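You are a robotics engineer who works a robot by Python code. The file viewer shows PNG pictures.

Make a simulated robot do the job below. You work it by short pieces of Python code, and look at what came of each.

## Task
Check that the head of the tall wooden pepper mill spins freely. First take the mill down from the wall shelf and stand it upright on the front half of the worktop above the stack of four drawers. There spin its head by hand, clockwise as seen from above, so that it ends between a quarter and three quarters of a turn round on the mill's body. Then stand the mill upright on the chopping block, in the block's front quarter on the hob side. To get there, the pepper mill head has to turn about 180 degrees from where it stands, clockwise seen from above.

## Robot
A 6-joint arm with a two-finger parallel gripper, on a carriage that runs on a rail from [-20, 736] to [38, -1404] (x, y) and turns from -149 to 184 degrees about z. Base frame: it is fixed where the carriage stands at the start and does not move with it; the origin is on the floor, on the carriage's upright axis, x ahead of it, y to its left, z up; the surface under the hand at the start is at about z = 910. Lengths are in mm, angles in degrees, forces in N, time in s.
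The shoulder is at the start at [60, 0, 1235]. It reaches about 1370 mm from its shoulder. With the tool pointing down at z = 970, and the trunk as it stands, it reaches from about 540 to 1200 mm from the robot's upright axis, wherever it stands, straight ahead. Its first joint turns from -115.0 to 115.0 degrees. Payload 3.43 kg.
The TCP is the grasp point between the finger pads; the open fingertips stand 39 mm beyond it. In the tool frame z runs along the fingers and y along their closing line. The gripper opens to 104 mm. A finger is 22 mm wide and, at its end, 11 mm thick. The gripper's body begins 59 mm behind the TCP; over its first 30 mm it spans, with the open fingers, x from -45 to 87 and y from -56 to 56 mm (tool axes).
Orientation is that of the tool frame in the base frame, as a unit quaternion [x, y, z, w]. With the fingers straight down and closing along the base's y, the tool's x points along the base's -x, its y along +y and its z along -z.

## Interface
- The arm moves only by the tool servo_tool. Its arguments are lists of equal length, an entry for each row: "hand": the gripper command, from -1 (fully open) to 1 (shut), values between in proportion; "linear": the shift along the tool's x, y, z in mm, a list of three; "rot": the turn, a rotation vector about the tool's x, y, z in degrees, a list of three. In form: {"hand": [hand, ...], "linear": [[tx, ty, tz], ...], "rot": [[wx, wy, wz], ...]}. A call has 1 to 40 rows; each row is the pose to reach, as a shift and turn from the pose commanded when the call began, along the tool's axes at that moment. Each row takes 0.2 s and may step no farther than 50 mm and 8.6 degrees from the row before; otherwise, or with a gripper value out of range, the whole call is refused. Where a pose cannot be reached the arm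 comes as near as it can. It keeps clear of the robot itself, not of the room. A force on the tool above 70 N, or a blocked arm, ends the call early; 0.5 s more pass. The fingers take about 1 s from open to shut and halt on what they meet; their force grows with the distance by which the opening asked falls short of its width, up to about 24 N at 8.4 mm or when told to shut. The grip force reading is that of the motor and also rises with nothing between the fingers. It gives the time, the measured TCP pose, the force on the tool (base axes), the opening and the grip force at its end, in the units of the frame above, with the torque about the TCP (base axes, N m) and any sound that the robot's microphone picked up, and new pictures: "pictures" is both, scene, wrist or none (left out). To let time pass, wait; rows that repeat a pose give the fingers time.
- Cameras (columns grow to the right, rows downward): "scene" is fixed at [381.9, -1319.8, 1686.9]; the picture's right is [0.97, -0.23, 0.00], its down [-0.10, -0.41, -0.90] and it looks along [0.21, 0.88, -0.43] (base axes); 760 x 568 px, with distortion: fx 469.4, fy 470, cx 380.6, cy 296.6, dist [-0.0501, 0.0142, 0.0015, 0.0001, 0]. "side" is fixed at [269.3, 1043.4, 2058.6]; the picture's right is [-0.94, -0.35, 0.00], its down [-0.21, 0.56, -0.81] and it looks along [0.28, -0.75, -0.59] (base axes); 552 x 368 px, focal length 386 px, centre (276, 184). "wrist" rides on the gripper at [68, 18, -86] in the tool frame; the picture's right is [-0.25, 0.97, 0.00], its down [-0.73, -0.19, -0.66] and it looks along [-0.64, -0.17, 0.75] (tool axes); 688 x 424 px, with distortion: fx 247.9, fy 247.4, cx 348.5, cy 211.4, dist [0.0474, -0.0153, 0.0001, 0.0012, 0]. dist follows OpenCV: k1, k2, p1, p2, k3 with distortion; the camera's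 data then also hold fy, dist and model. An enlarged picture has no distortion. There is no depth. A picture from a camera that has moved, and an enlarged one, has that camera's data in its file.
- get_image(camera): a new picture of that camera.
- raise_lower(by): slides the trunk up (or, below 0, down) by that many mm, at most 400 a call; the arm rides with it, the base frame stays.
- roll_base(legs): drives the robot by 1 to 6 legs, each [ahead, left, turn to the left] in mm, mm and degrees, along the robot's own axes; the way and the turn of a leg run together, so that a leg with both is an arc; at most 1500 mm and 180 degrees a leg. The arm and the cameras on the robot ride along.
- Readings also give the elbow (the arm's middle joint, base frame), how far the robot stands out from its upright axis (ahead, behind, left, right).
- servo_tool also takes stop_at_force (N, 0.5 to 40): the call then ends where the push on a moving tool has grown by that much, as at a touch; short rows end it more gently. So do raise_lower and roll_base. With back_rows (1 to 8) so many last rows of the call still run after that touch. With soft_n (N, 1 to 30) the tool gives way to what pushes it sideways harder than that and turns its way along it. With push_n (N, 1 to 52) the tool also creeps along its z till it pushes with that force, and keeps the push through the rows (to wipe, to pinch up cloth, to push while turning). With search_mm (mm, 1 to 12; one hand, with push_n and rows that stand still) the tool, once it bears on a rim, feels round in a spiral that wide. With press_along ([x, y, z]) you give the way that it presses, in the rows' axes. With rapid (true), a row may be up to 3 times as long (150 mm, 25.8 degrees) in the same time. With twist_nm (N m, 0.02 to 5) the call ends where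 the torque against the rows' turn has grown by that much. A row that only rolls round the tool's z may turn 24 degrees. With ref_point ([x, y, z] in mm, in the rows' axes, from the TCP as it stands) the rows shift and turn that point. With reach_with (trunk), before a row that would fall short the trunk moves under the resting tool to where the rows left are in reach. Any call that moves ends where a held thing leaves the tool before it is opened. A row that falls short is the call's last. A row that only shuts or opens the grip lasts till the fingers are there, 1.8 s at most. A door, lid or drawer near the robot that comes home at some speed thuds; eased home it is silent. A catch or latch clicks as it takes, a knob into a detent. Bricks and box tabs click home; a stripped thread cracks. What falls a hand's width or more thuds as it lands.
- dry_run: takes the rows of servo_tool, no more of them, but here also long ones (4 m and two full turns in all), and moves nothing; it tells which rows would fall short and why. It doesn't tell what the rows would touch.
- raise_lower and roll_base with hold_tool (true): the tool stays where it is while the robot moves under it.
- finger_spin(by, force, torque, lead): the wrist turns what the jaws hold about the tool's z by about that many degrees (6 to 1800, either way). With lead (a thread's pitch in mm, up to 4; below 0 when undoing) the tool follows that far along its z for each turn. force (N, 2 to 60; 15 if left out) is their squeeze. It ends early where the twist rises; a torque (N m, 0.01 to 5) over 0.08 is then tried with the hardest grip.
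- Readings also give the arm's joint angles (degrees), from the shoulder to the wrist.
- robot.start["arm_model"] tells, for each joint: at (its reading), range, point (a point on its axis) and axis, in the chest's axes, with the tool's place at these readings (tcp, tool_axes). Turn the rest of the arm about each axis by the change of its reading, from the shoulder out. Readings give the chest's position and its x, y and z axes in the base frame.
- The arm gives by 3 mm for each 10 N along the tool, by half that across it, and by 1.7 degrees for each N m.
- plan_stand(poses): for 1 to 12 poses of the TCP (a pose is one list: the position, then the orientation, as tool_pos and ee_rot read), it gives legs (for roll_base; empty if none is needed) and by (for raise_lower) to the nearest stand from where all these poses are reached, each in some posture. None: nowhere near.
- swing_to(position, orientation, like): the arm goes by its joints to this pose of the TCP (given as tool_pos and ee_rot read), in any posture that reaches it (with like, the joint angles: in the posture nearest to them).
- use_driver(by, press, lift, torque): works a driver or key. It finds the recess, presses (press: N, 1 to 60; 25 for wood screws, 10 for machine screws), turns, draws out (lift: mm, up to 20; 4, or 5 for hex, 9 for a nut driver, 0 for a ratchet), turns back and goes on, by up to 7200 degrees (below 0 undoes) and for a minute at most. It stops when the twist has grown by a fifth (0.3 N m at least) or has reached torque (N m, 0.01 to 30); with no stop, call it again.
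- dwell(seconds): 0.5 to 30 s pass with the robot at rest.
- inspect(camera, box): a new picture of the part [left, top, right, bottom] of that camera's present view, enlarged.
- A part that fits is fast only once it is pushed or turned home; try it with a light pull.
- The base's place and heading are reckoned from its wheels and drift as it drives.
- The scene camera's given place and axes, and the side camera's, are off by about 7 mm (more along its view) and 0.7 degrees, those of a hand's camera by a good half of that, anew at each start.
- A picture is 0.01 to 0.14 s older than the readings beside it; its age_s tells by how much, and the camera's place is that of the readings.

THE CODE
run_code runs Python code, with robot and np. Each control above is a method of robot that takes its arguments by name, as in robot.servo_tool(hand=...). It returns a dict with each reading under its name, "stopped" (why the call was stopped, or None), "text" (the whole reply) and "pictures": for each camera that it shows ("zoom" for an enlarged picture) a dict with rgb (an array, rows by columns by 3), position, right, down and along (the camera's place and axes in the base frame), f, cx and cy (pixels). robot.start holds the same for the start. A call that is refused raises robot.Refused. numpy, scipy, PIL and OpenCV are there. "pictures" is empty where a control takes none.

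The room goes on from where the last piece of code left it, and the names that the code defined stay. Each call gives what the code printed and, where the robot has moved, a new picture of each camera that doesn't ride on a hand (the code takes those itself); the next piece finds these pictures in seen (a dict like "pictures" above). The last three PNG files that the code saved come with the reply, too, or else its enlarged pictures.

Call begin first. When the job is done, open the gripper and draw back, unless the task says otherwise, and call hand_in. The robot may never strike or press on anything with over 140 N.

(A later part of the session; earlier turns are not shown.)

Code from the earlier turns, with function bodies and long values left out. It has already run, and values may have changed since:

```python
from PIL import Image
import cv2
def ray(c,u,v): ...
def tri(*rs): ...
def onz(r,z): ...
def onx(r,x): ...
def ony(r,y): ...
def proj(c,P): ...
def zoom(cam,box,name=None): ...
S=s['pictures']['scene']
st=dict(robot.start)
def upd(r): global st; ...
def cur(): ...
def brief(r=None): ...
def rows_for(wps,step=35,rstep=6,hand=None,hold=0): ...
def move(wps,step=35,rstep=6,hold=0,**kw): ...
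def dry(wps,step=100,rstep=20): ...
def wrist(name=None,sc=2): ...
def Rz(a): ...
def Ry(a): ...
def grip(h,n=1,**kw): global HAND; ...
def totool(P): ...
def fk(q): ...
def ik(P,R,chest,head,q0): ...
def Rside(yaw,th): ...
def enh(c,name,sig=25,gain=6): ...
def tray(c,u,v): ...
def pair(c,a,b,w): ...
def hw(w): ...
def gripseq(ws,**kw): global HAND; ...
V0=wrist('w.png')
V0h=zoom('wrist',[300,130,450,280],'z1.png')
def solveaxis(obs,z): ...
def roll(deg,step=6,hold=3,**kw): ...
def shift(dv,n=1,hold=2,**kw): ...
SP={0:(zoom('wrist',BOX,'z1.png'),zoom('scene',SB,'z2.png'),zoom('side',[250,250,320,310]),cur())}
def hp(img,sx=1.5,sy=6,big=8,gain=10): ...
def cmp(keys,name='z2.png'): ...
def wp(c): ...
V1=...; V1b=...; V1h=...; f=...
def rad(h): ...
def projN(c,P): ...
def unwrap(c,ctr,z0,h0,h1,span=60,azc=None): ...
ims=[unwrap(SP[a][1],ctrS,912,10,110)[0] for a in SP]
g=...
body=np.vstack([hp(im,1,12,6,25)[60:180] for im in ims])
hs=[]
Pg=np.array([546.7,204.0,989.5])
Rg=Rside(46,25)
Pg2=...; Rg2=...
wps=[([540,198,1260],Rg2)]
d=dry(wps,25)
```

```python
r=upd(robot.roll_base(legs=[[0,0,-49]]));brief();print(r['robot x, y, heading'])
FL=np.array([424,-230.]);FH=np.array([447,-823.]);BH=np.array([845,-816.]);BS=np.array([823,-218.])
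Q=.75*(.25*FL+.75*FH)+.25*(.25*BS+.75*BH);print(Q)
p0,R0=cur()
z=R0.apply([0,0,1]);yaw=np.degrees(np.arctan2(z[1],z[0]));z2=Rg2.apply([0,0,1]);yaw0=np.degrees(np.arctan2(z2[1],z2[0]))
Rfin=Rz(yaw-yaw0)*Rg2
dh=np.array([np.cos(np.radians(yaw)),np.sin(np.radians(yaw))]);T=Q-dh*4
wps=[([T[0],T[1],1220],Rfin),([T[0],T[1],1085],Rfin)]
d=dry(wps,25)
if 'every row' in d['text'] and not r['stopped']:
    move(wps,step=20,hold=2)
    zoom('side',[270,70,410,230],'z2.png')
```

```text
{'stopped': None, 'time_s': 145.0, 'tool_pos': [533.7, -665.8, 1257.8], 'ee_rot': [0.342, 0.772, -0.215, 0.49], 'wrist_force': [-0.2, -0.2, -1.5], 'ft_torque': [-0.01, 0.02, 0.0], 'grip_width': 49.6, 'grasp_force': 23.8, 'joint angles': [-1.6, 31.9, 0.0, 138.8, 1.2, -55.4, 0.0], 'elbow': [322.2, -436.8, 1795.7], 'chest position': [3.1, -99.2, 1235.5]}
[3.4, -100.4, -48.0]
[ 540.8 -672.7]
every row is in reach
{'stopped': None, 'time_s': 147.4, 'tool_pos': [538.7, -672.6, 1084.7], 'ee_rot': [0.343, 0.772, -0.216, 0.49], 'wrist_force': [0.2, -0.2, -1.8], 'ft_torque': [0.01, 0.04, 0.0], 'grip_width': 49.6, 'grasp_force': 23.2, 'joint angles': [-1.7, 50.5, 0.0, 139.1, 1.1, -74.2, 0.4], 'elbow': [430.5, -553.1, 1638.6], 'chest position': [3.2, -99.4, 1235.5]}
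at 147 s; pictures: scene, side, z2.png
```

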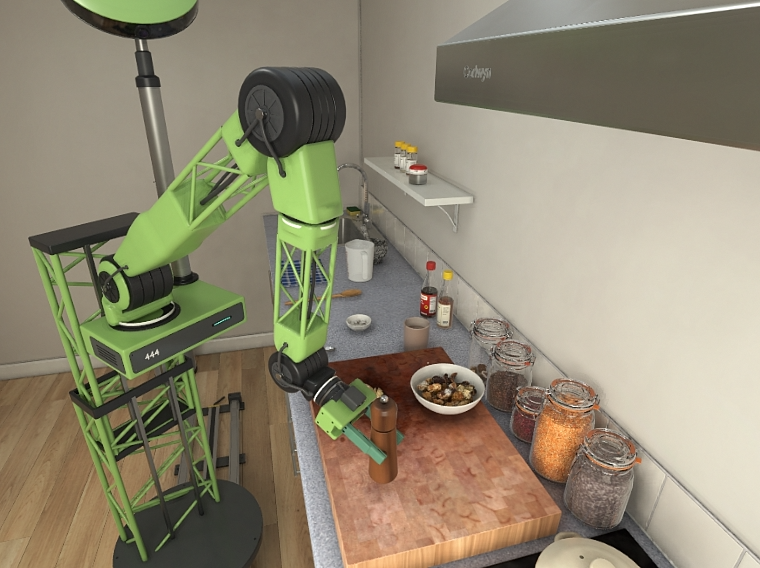

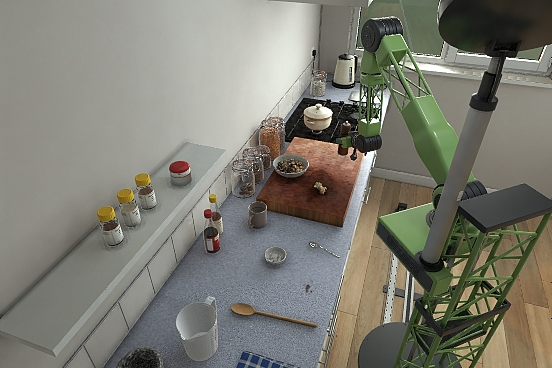

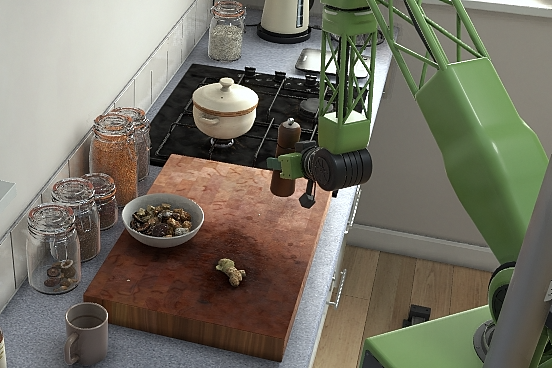

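```python
move([([T[0],T[1],1064],Rfin)],step=5,hold=1,stop_at_force=4)
if not st['stopped']:
    move([([T[0],T[1],1036],Rfin)],step=1.5,stop_at_force=3)
r=upd(robot.dwell(seconds=1));brief()
zoom('scene',[300,370,460,520],'z1.png')
```

```text
{'stopped': None, 'time_s': 148.7, 'tool_pos': [538.8, -666.8, 1064.3], 'ee_rot': [0.343, 0.772, -0.216, 0.49], 'wrist_force': [-0.1, 0.1, -1.9], 'ft_torque': [-0.03, 0.05, 0.05], 'grip_width': 49.6, 'grasp_force': 23.6, 'joint angles': [-2.0, 52.7, 0.0, 139.2, 1.3, -76.6, 0.5], 'elbow': [440.3, -558.7, 1616.4], 'chest position': [3.3, -99.4, 1235.5]}
{'stopped': "stopped in row 12: the force on the tool changed by as much as was asked; the commanded pose now lies on the row's line, as far along as the tool got", 'time_s': 151.6, 'tool_pos': [536.0, -669.9, 1049.8], 'ee_rot': [0.343, 0.772, -0.216, 0.49], 'wrist_force': [-0.5, 0.3, -0.5], 'ft_torque': [0.0, 0.01, 0.0], 'grip_width': 49.6, 'grasp_force': 23.6, 'joint angles': [-1.7, 54.3, 0.0, 138.9, 1.1, -78.0, 0.5], 'elbow': [449.3, -570.1, 1595.5], 'chest position': [3.1, -99.2, 1235.5]}
{'stopped': None, 'time_s': 152.6, 'tool_pos': [536.9, -667.7, 1050.7], 'ee_rot': [0.343, 0.772, -0.216, 0.49], 'wrist_force': [0.3, -0.2, -0.2], 'ft_torque': [-0.03, 0.0, -0.01], 'grip_width': 49.6, 'grasp_force': 23.8, 'joint angles': [-1.8, 54.4, 0.0, 138.9, 1.2, -78.1, 0.5], 'elbow': [447.4, -568.1, 1596.4], 'chest position': [3.1, -99.2, 1235.5]}
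at 153 s; pictures: scene, side, z1.png
```

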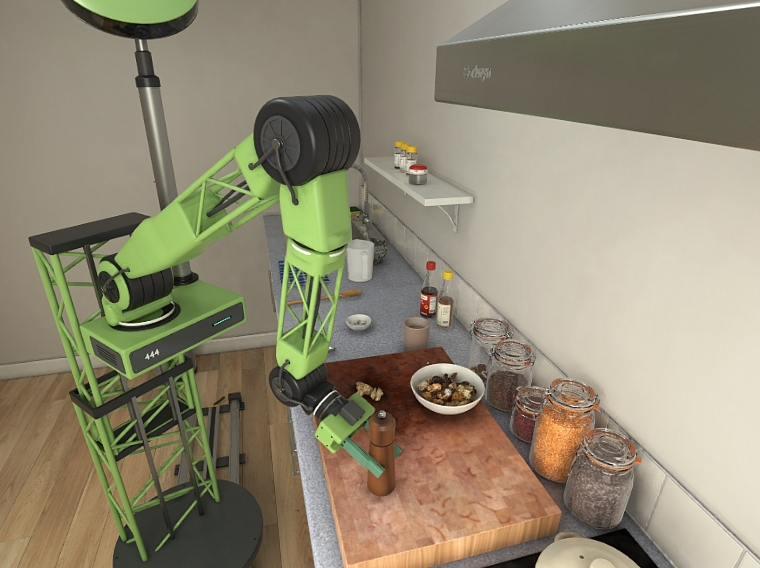

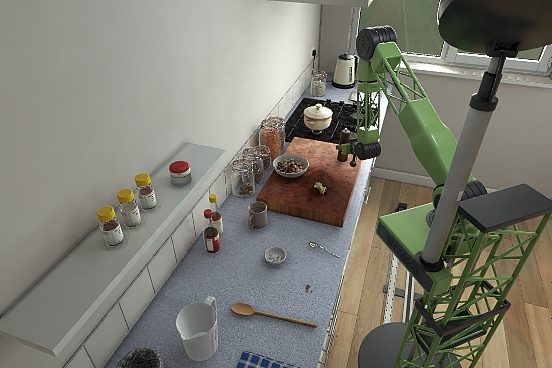

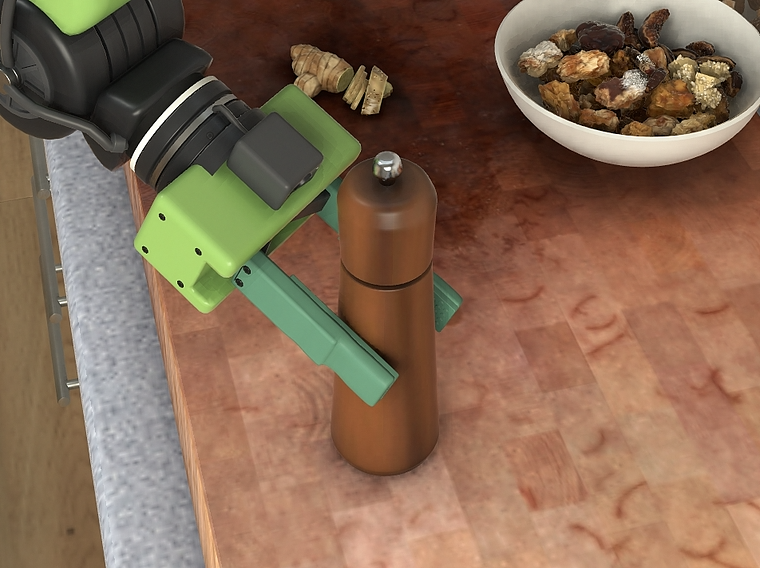

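```python
Pf,Rf=cur()
gripseq([44,48,52,56,62,72,84,84])
d3=np.r_[dh,0]
move([(Pf-d3*75+[0,0,25],Rf)],step=15,hold=3)
V2=wrist('w.png',1)
V2h=zoom('wrist',[300,130,450,280]);V2b=zoom('wrist',[270,0,420,150])
Image.fromarray(np.vstack([np.hstack([g(V0h),g(V1h),g(V2h),g(V1b),g(V2b)]),np.hstack([f(V0h),f(V1h),f(V2h),f(V1b),f(V2b)])])).save('z1.png') if callable(g) else None
```

```text
{'stopped': None, 'time_s': 155.2, 'tool_pos': [537.1, -668.1, 1050.8], 'ee_rot': [0.341, 0.775, -0.212, 0.487], 'wrist_force': [0.9, -0.1, -0.5], 'ft_torque': [0.01, -0.02, -0.02], 'grip_width': 84.2, 'grasp_force': 0.1, 'joint angles': [-1.6, 54.1, 0.0, 138.8, 0.8, -77.2, 0.4], 'elbow': [446.0, -567.4, 1603.1], 'chest position': [3.1, -99.2, 1235.5]}
{'stopped': None, 'time_s': 156.9, 'tool_pos': [495.2, -623.8, 1069.3], 'ee_rot': [0.343, 0.771, -0.217, 0.49], 'wrist_force': [0.0, 0.2, -0.2], 'ft_torque': [-0.02, 0.01, 0.02], 'grip_width': 84.2, 'grasp_force': 0.0, 'joint angles': [-2.0, 53.5, 0.0, 146.7, 1.6, -85.1, 0.7], 'elbow': [446.8, -562.8, 1610.3], 'chest position': [3.2, -99.2, 1235.5]}
at 157 s; pictures: scene, side, w.png
```

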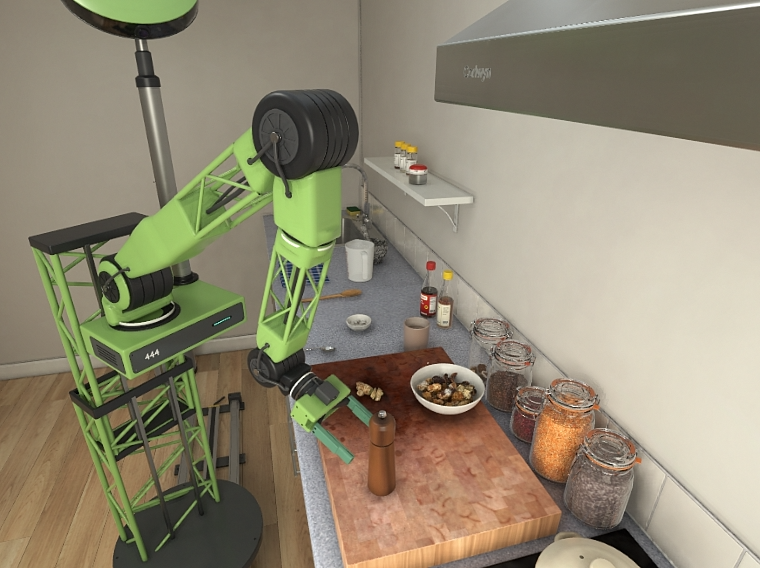

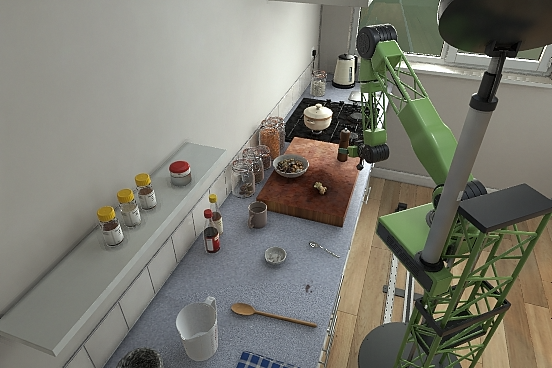

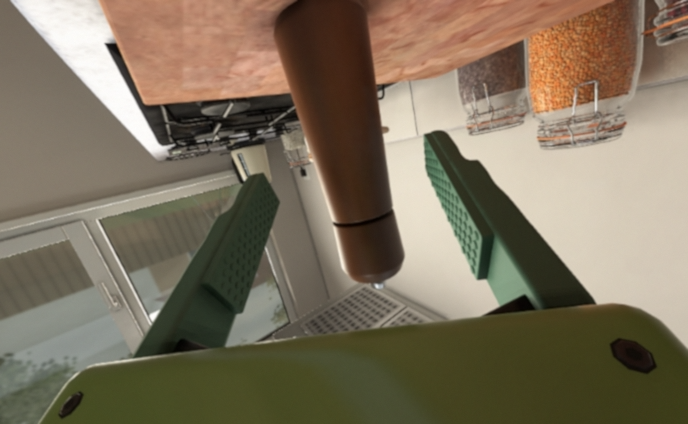

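```python
def fitctr(c,z0,L,Rr,h=118.5):
    # seam's left and right ends give the axis
    o,d1=ray(c,*L);_,d2=ray(c,*Rr);a1=np.arctan2(d1[1],d1[0]);a2=np.arctan2(d2[1],d2[0]);am=(a1+a2)/2
    D_=22.0/np.sin(abs(a1-a2)/2);ctr=o[:2]+D_*np.array([np.cos(am),np.sin(am)])
    t=np.sqrt(D_**2-22**2);zz=np.mean([o[2]+d[2]/np.hypot(d[0],d[1])*t for d in (d1,d2)])
    return ctr,zz-h
Image.fromarray(np.clip(V2h['rgb']*1.8,0,255).astype(np.uint8)).save('z2.png')
out=[]
for c,w,L,Rr in [(V0h,V0,(668/2,425/2),(779/2,399/2)),(V1h,V1,(333,214),(388,201)),(V2h,V2,(333,223),(393,210))]:
    ctr,z0=fitctr(w,0,L,Rr);print(ctr,z0)
    a=unwrap(c,ctr,z0,124,153,70)[0];b=unwrap(c,ctr,z0,75,113,70)[0]
    out.append((a,b))
im=np.hstack([np.vstack([cv2.resize(hp(o[k],1.5,15,8,22),(560,200)) for o in out]) for k in (0,1)])
Image.fromarray(im).save('z1.png')
```

```text
[551.6 205. ] 918.2089795707273
[551.9 203.6] 918.6573957601213
[ 538.  -673.2] 977.2627249216494
at 157 s; pictures: z2.png, z1.png
```

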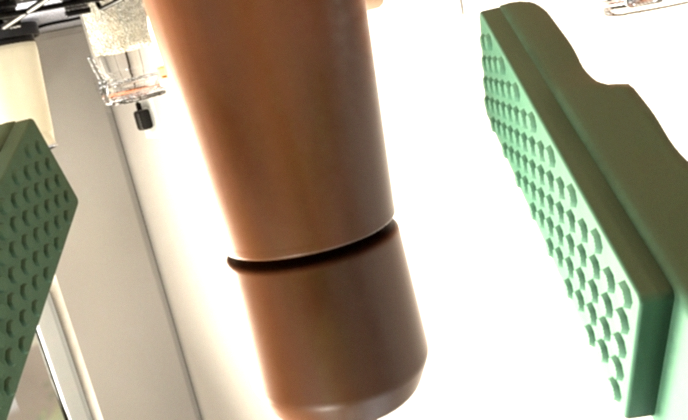

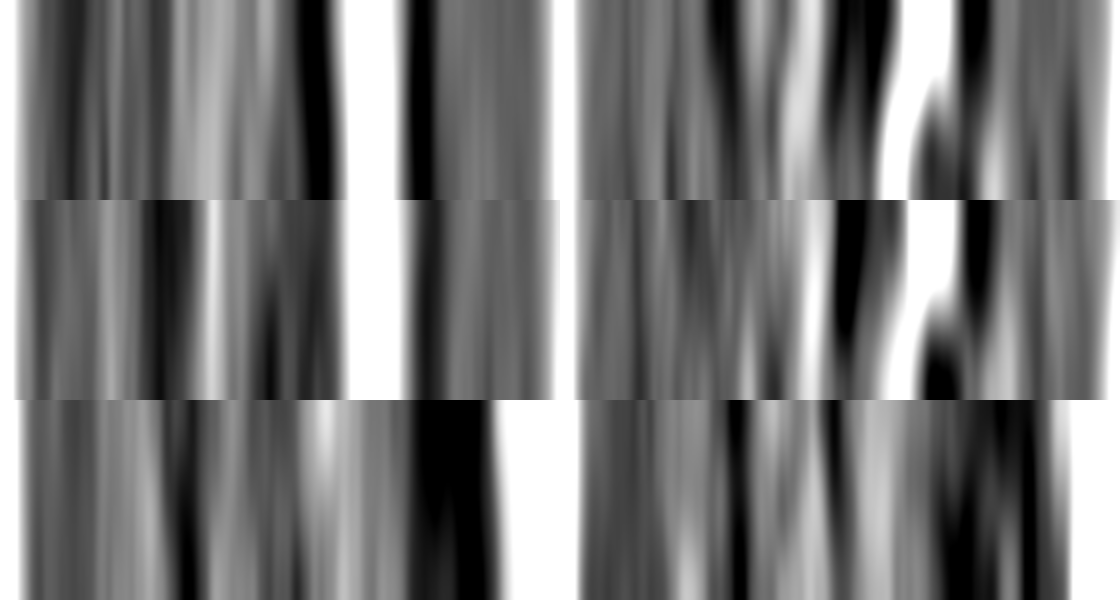

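```python
def lin(im): return (im.astype(np.float32)/255)**2.2
def ch_(im):
    l=lin(im);return np.log(np.maximum(l[...,0]-l[...,2]*1.05,1e-3))
def hp2(gm,sx=1.5,sy=15,big=12,gain=9):
    a=cv2.GaussianBlur(gm,(0,0),sigmaX=sx,sigmaY=sy);b=cv2.GaussianBlur(gm,(0,0),sigmaX=big,sigmaY=sy)
    return np.clip(128+(a-b)*255*gain,0,255).astype(np.uint8)
im=np.hstack([np.vstack([cv2.resize(hp2(ch_(o[k])),(560,200)) for o in out]) for k in (0,1)])
Image.fromarray(im).save('z1.png')
def prof(im):
    gm=ch_(im).mean(0)[None];return (cv2.GaussianBlur(gm,(0,0),2)-cv2.GaussianBlur(gm,(0,0),12))[0]
for k,n in ((0,'head'),(1,'body')):
    for i,j in ((0,1),(1,2),(0,2)):
        A=prof(out[i][k]);B=prof(out[j][k])
        cs=[(round(float(np.corrcoef(A[70:200],B[70+s:200+s])[0,1]),2),s/2) for s in range(-50,51)]
        print(n,i,j,max(cs))
```

```text
head 0 1 (0.67, 4.0)
head 1 2 (0.7, -19.5)
head 0 2 (0.76, -17.5)
body 0 1 (0.62, -24.5)
body 1 2 (0.37, -13.5)
body 0 2 (0.82, -10.0)
at 157 s; pictures: z1.png
```

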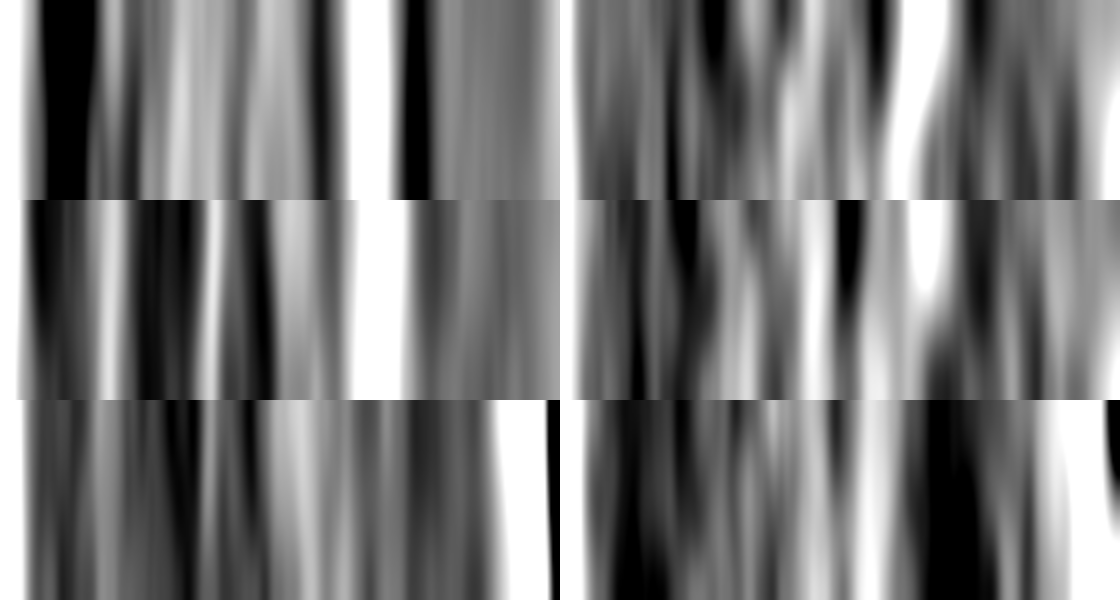

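```python
p0,R0=cur();HAND=-1.0
wps=[(p0+[0,0,45],Rside(yaw,42)),(p0+[0,0,130],Rside(yaw,55)),(p0+[0,0,330],Rside(yaw,55))]
d=dry(wps,20,4)
if 'every row' in d['text']:
    move(wps,step=20,rstep=3.5,hold=2)
    r=upd(robot.roll_base(legs=[[0,0,35]]));brief()
    Fz=zoom('scene',[280,320,620,568],'z1.png');Fs=zoom('side',[240,100,400,230],'z2.png')
    Sn=robot.get_image(camera='scene')['pictures']['scene']
    Image.fromarray(np.hstack([S['rgb'][120:,240:680],Sn['rgb'][120:,240:680]])).resize((1320,672),Image.LANCZOS).save('z3.png')
    # the mill's foot in the block's own coordinates (0..1 front to back, 0..1 sink side to hob side)
    Hm=cv2.getPerspectiveTransform(np.float32([[304,366],[442,347],[561,513],[348,564]]),np.float32([[0,0],[1,0],[1,1],[0,1]]))
    print(cv2.perspectiveTransform(np.float32([[[381.5,485]]]),Hm)[0,0].tolist())
```

```text
would fall short: row 18, 19, 20 (row 18: the arm can't take that pose from this posture; short by 6.0 mm and 0.0 degrees; another posture of the arm reaches the last pose; with reach_with the robot looks for a place from which the rows are in reach)
at 157 s; pictures: scene, side
```

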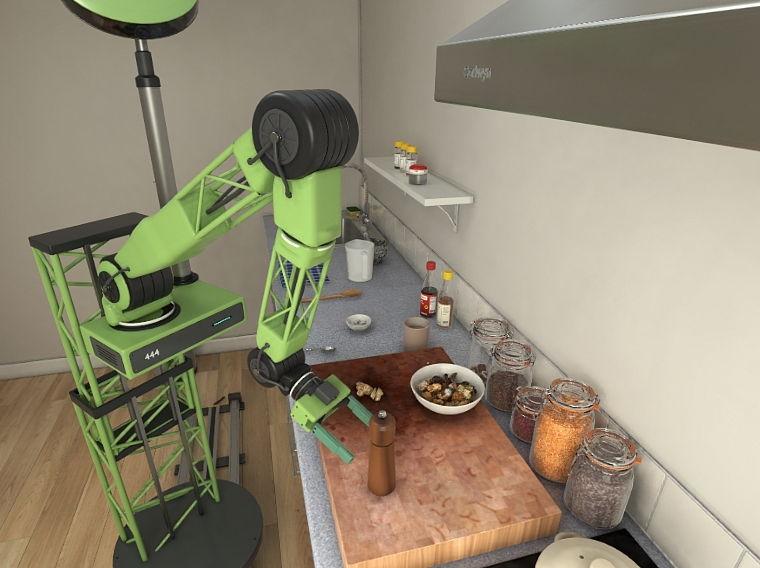

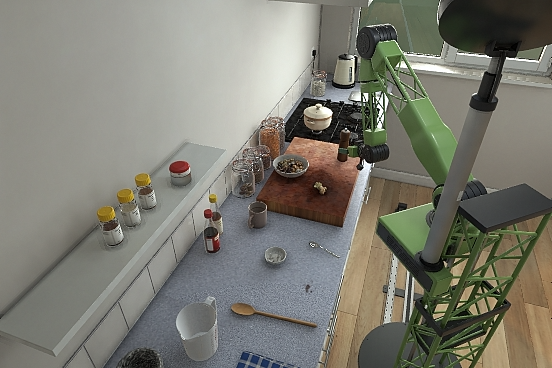

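```python
wps=[(p0+[0,0,45],Rside(yaw,42)),(p0+[0,0,130],Rside(yaw,46)),(p0+[0,0,290],Rside(yaw,42))]
d=dry(wps,20,4)
if 'every row' in d['text']:
    move(wps,step=20,rstep=3.5,hold=2)
    r=upd(robot.roll_base(legs=[[0,0,35]]));brief()
    Fz=zoom('scene',[280,320,620,568],'z1.png');Fs=zoom('side',[240,100,400,230],'z2.png')
    Sn=robot.get_image(camera='scene')['pictures']['scene']
    Image.fromarray(np.hstack([S['rgb'][120:,240:680],Sn['rgb'][120:,240:680]])).resize((1320,672),Image.LANCZOS).save('z3.png')
    Hm=cv2.getPerspectiveTransform(np.float32([[304,366],[442,347],[561,513],[348,564]]),np.float32([[0,0],[1,0],[1,1],[0,1]]))
    print(cv2.perspectiveTransform(np.float32([[[381.5,485]]]),Hm)[0,0].tolist())
```

```text
every row is in reach
{'stopped': None, 'time_s': 160.9, 'tool_pos': [496.9, -623.9, 1360.0], 'ee_rot': [0.369, 0.836, -0.163, 0.372], 'wrist_force': [0.2, -0.1, -0.1], 'ft_torque': [-0.01, -0.02, 0.0], 'grip_width': 104.1, 'grasp_force': 0.0, 'joint angles': [-1.9, 16.3, 0.0, 134.7, 2.8, -18.9, -1.7], 'elbow': [209.8, -314.4, 1882.1], 'chest position': [3.3, -99.4, 1235.5]}
{'stopped': None, 'time_s': 162.8, 'tool_pos': [709.9, -240.5, 1359.9], 'ee_rot': [0.098, 0.909, -0.043, 0.403], 'wrist_force': [-0.1, -0.1, 0.0], 'ft_torque': [-0.04, 0.02, 0.01], 'grip_width': 104.1, 'grasp_force': 0.1, 'joint angles': [-1.9, 16.3, 0.0, 134.7, 3.3, -18.9, -2.2], 'elbow': [296.2, -157.2, 1882.2], 'chest position': [3.1, -98.8, 1235.5]}
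[0.24151372909545898, 0.7544773817062378]
at 163 s; pictures: scene, side, z1.png, z2.png, z3.png
```

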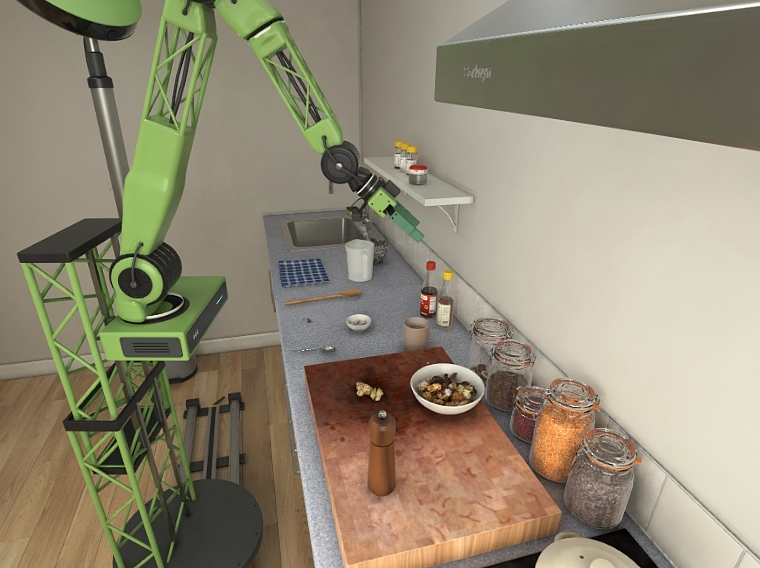

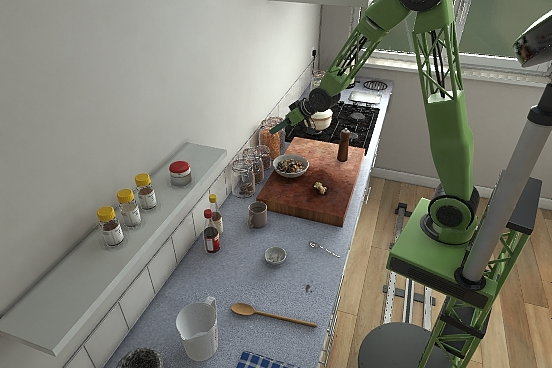

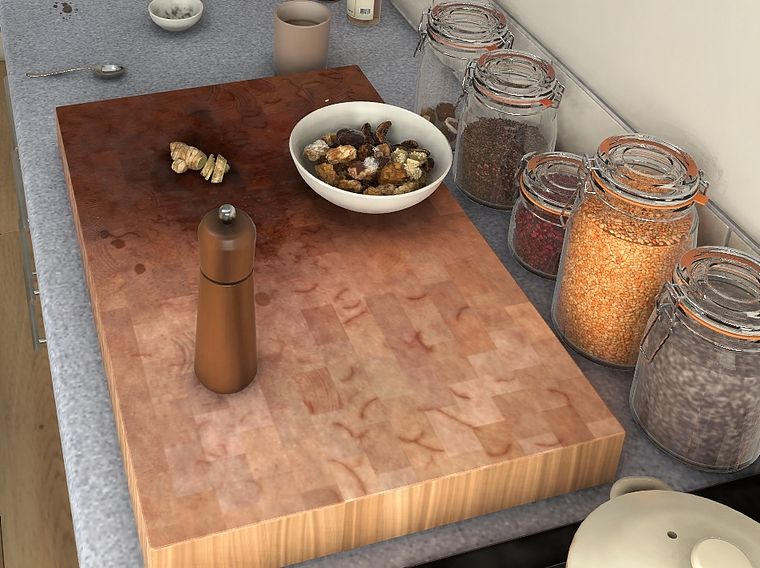

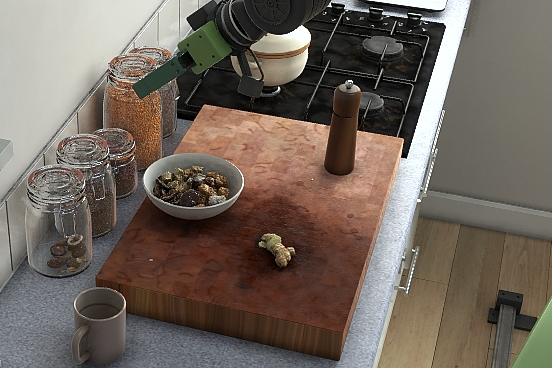

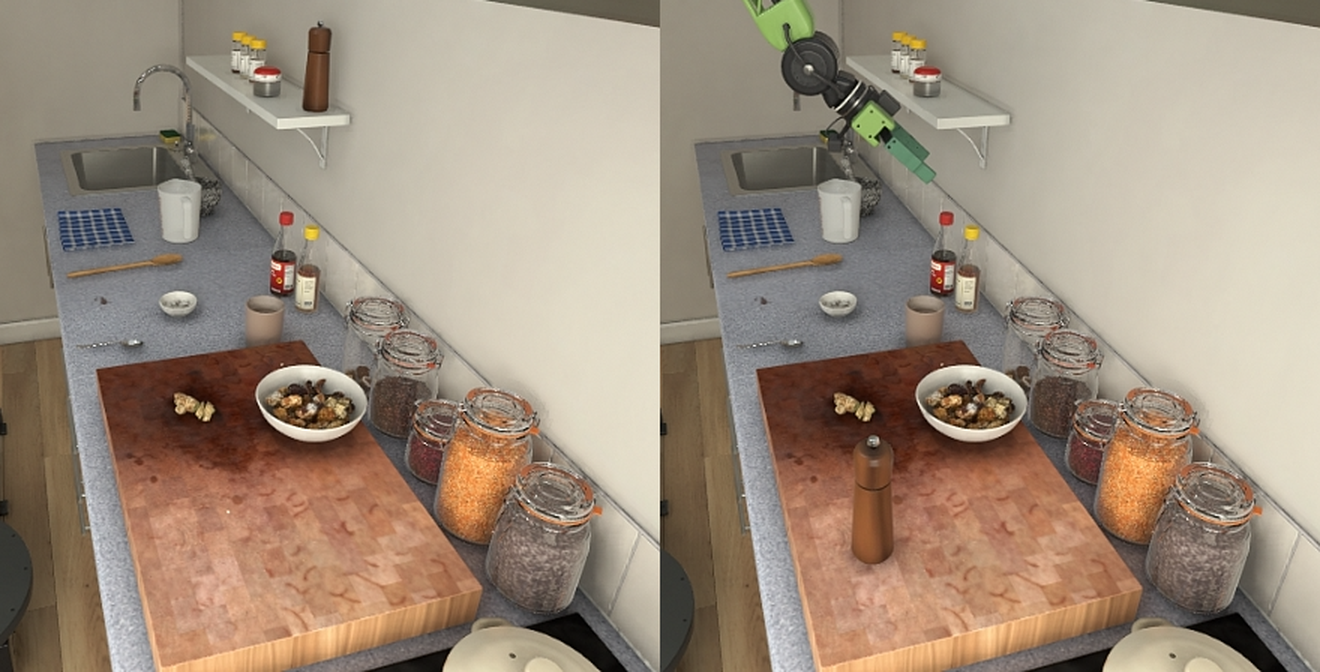

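Request:
hand_in()

```text
Handed in.
```

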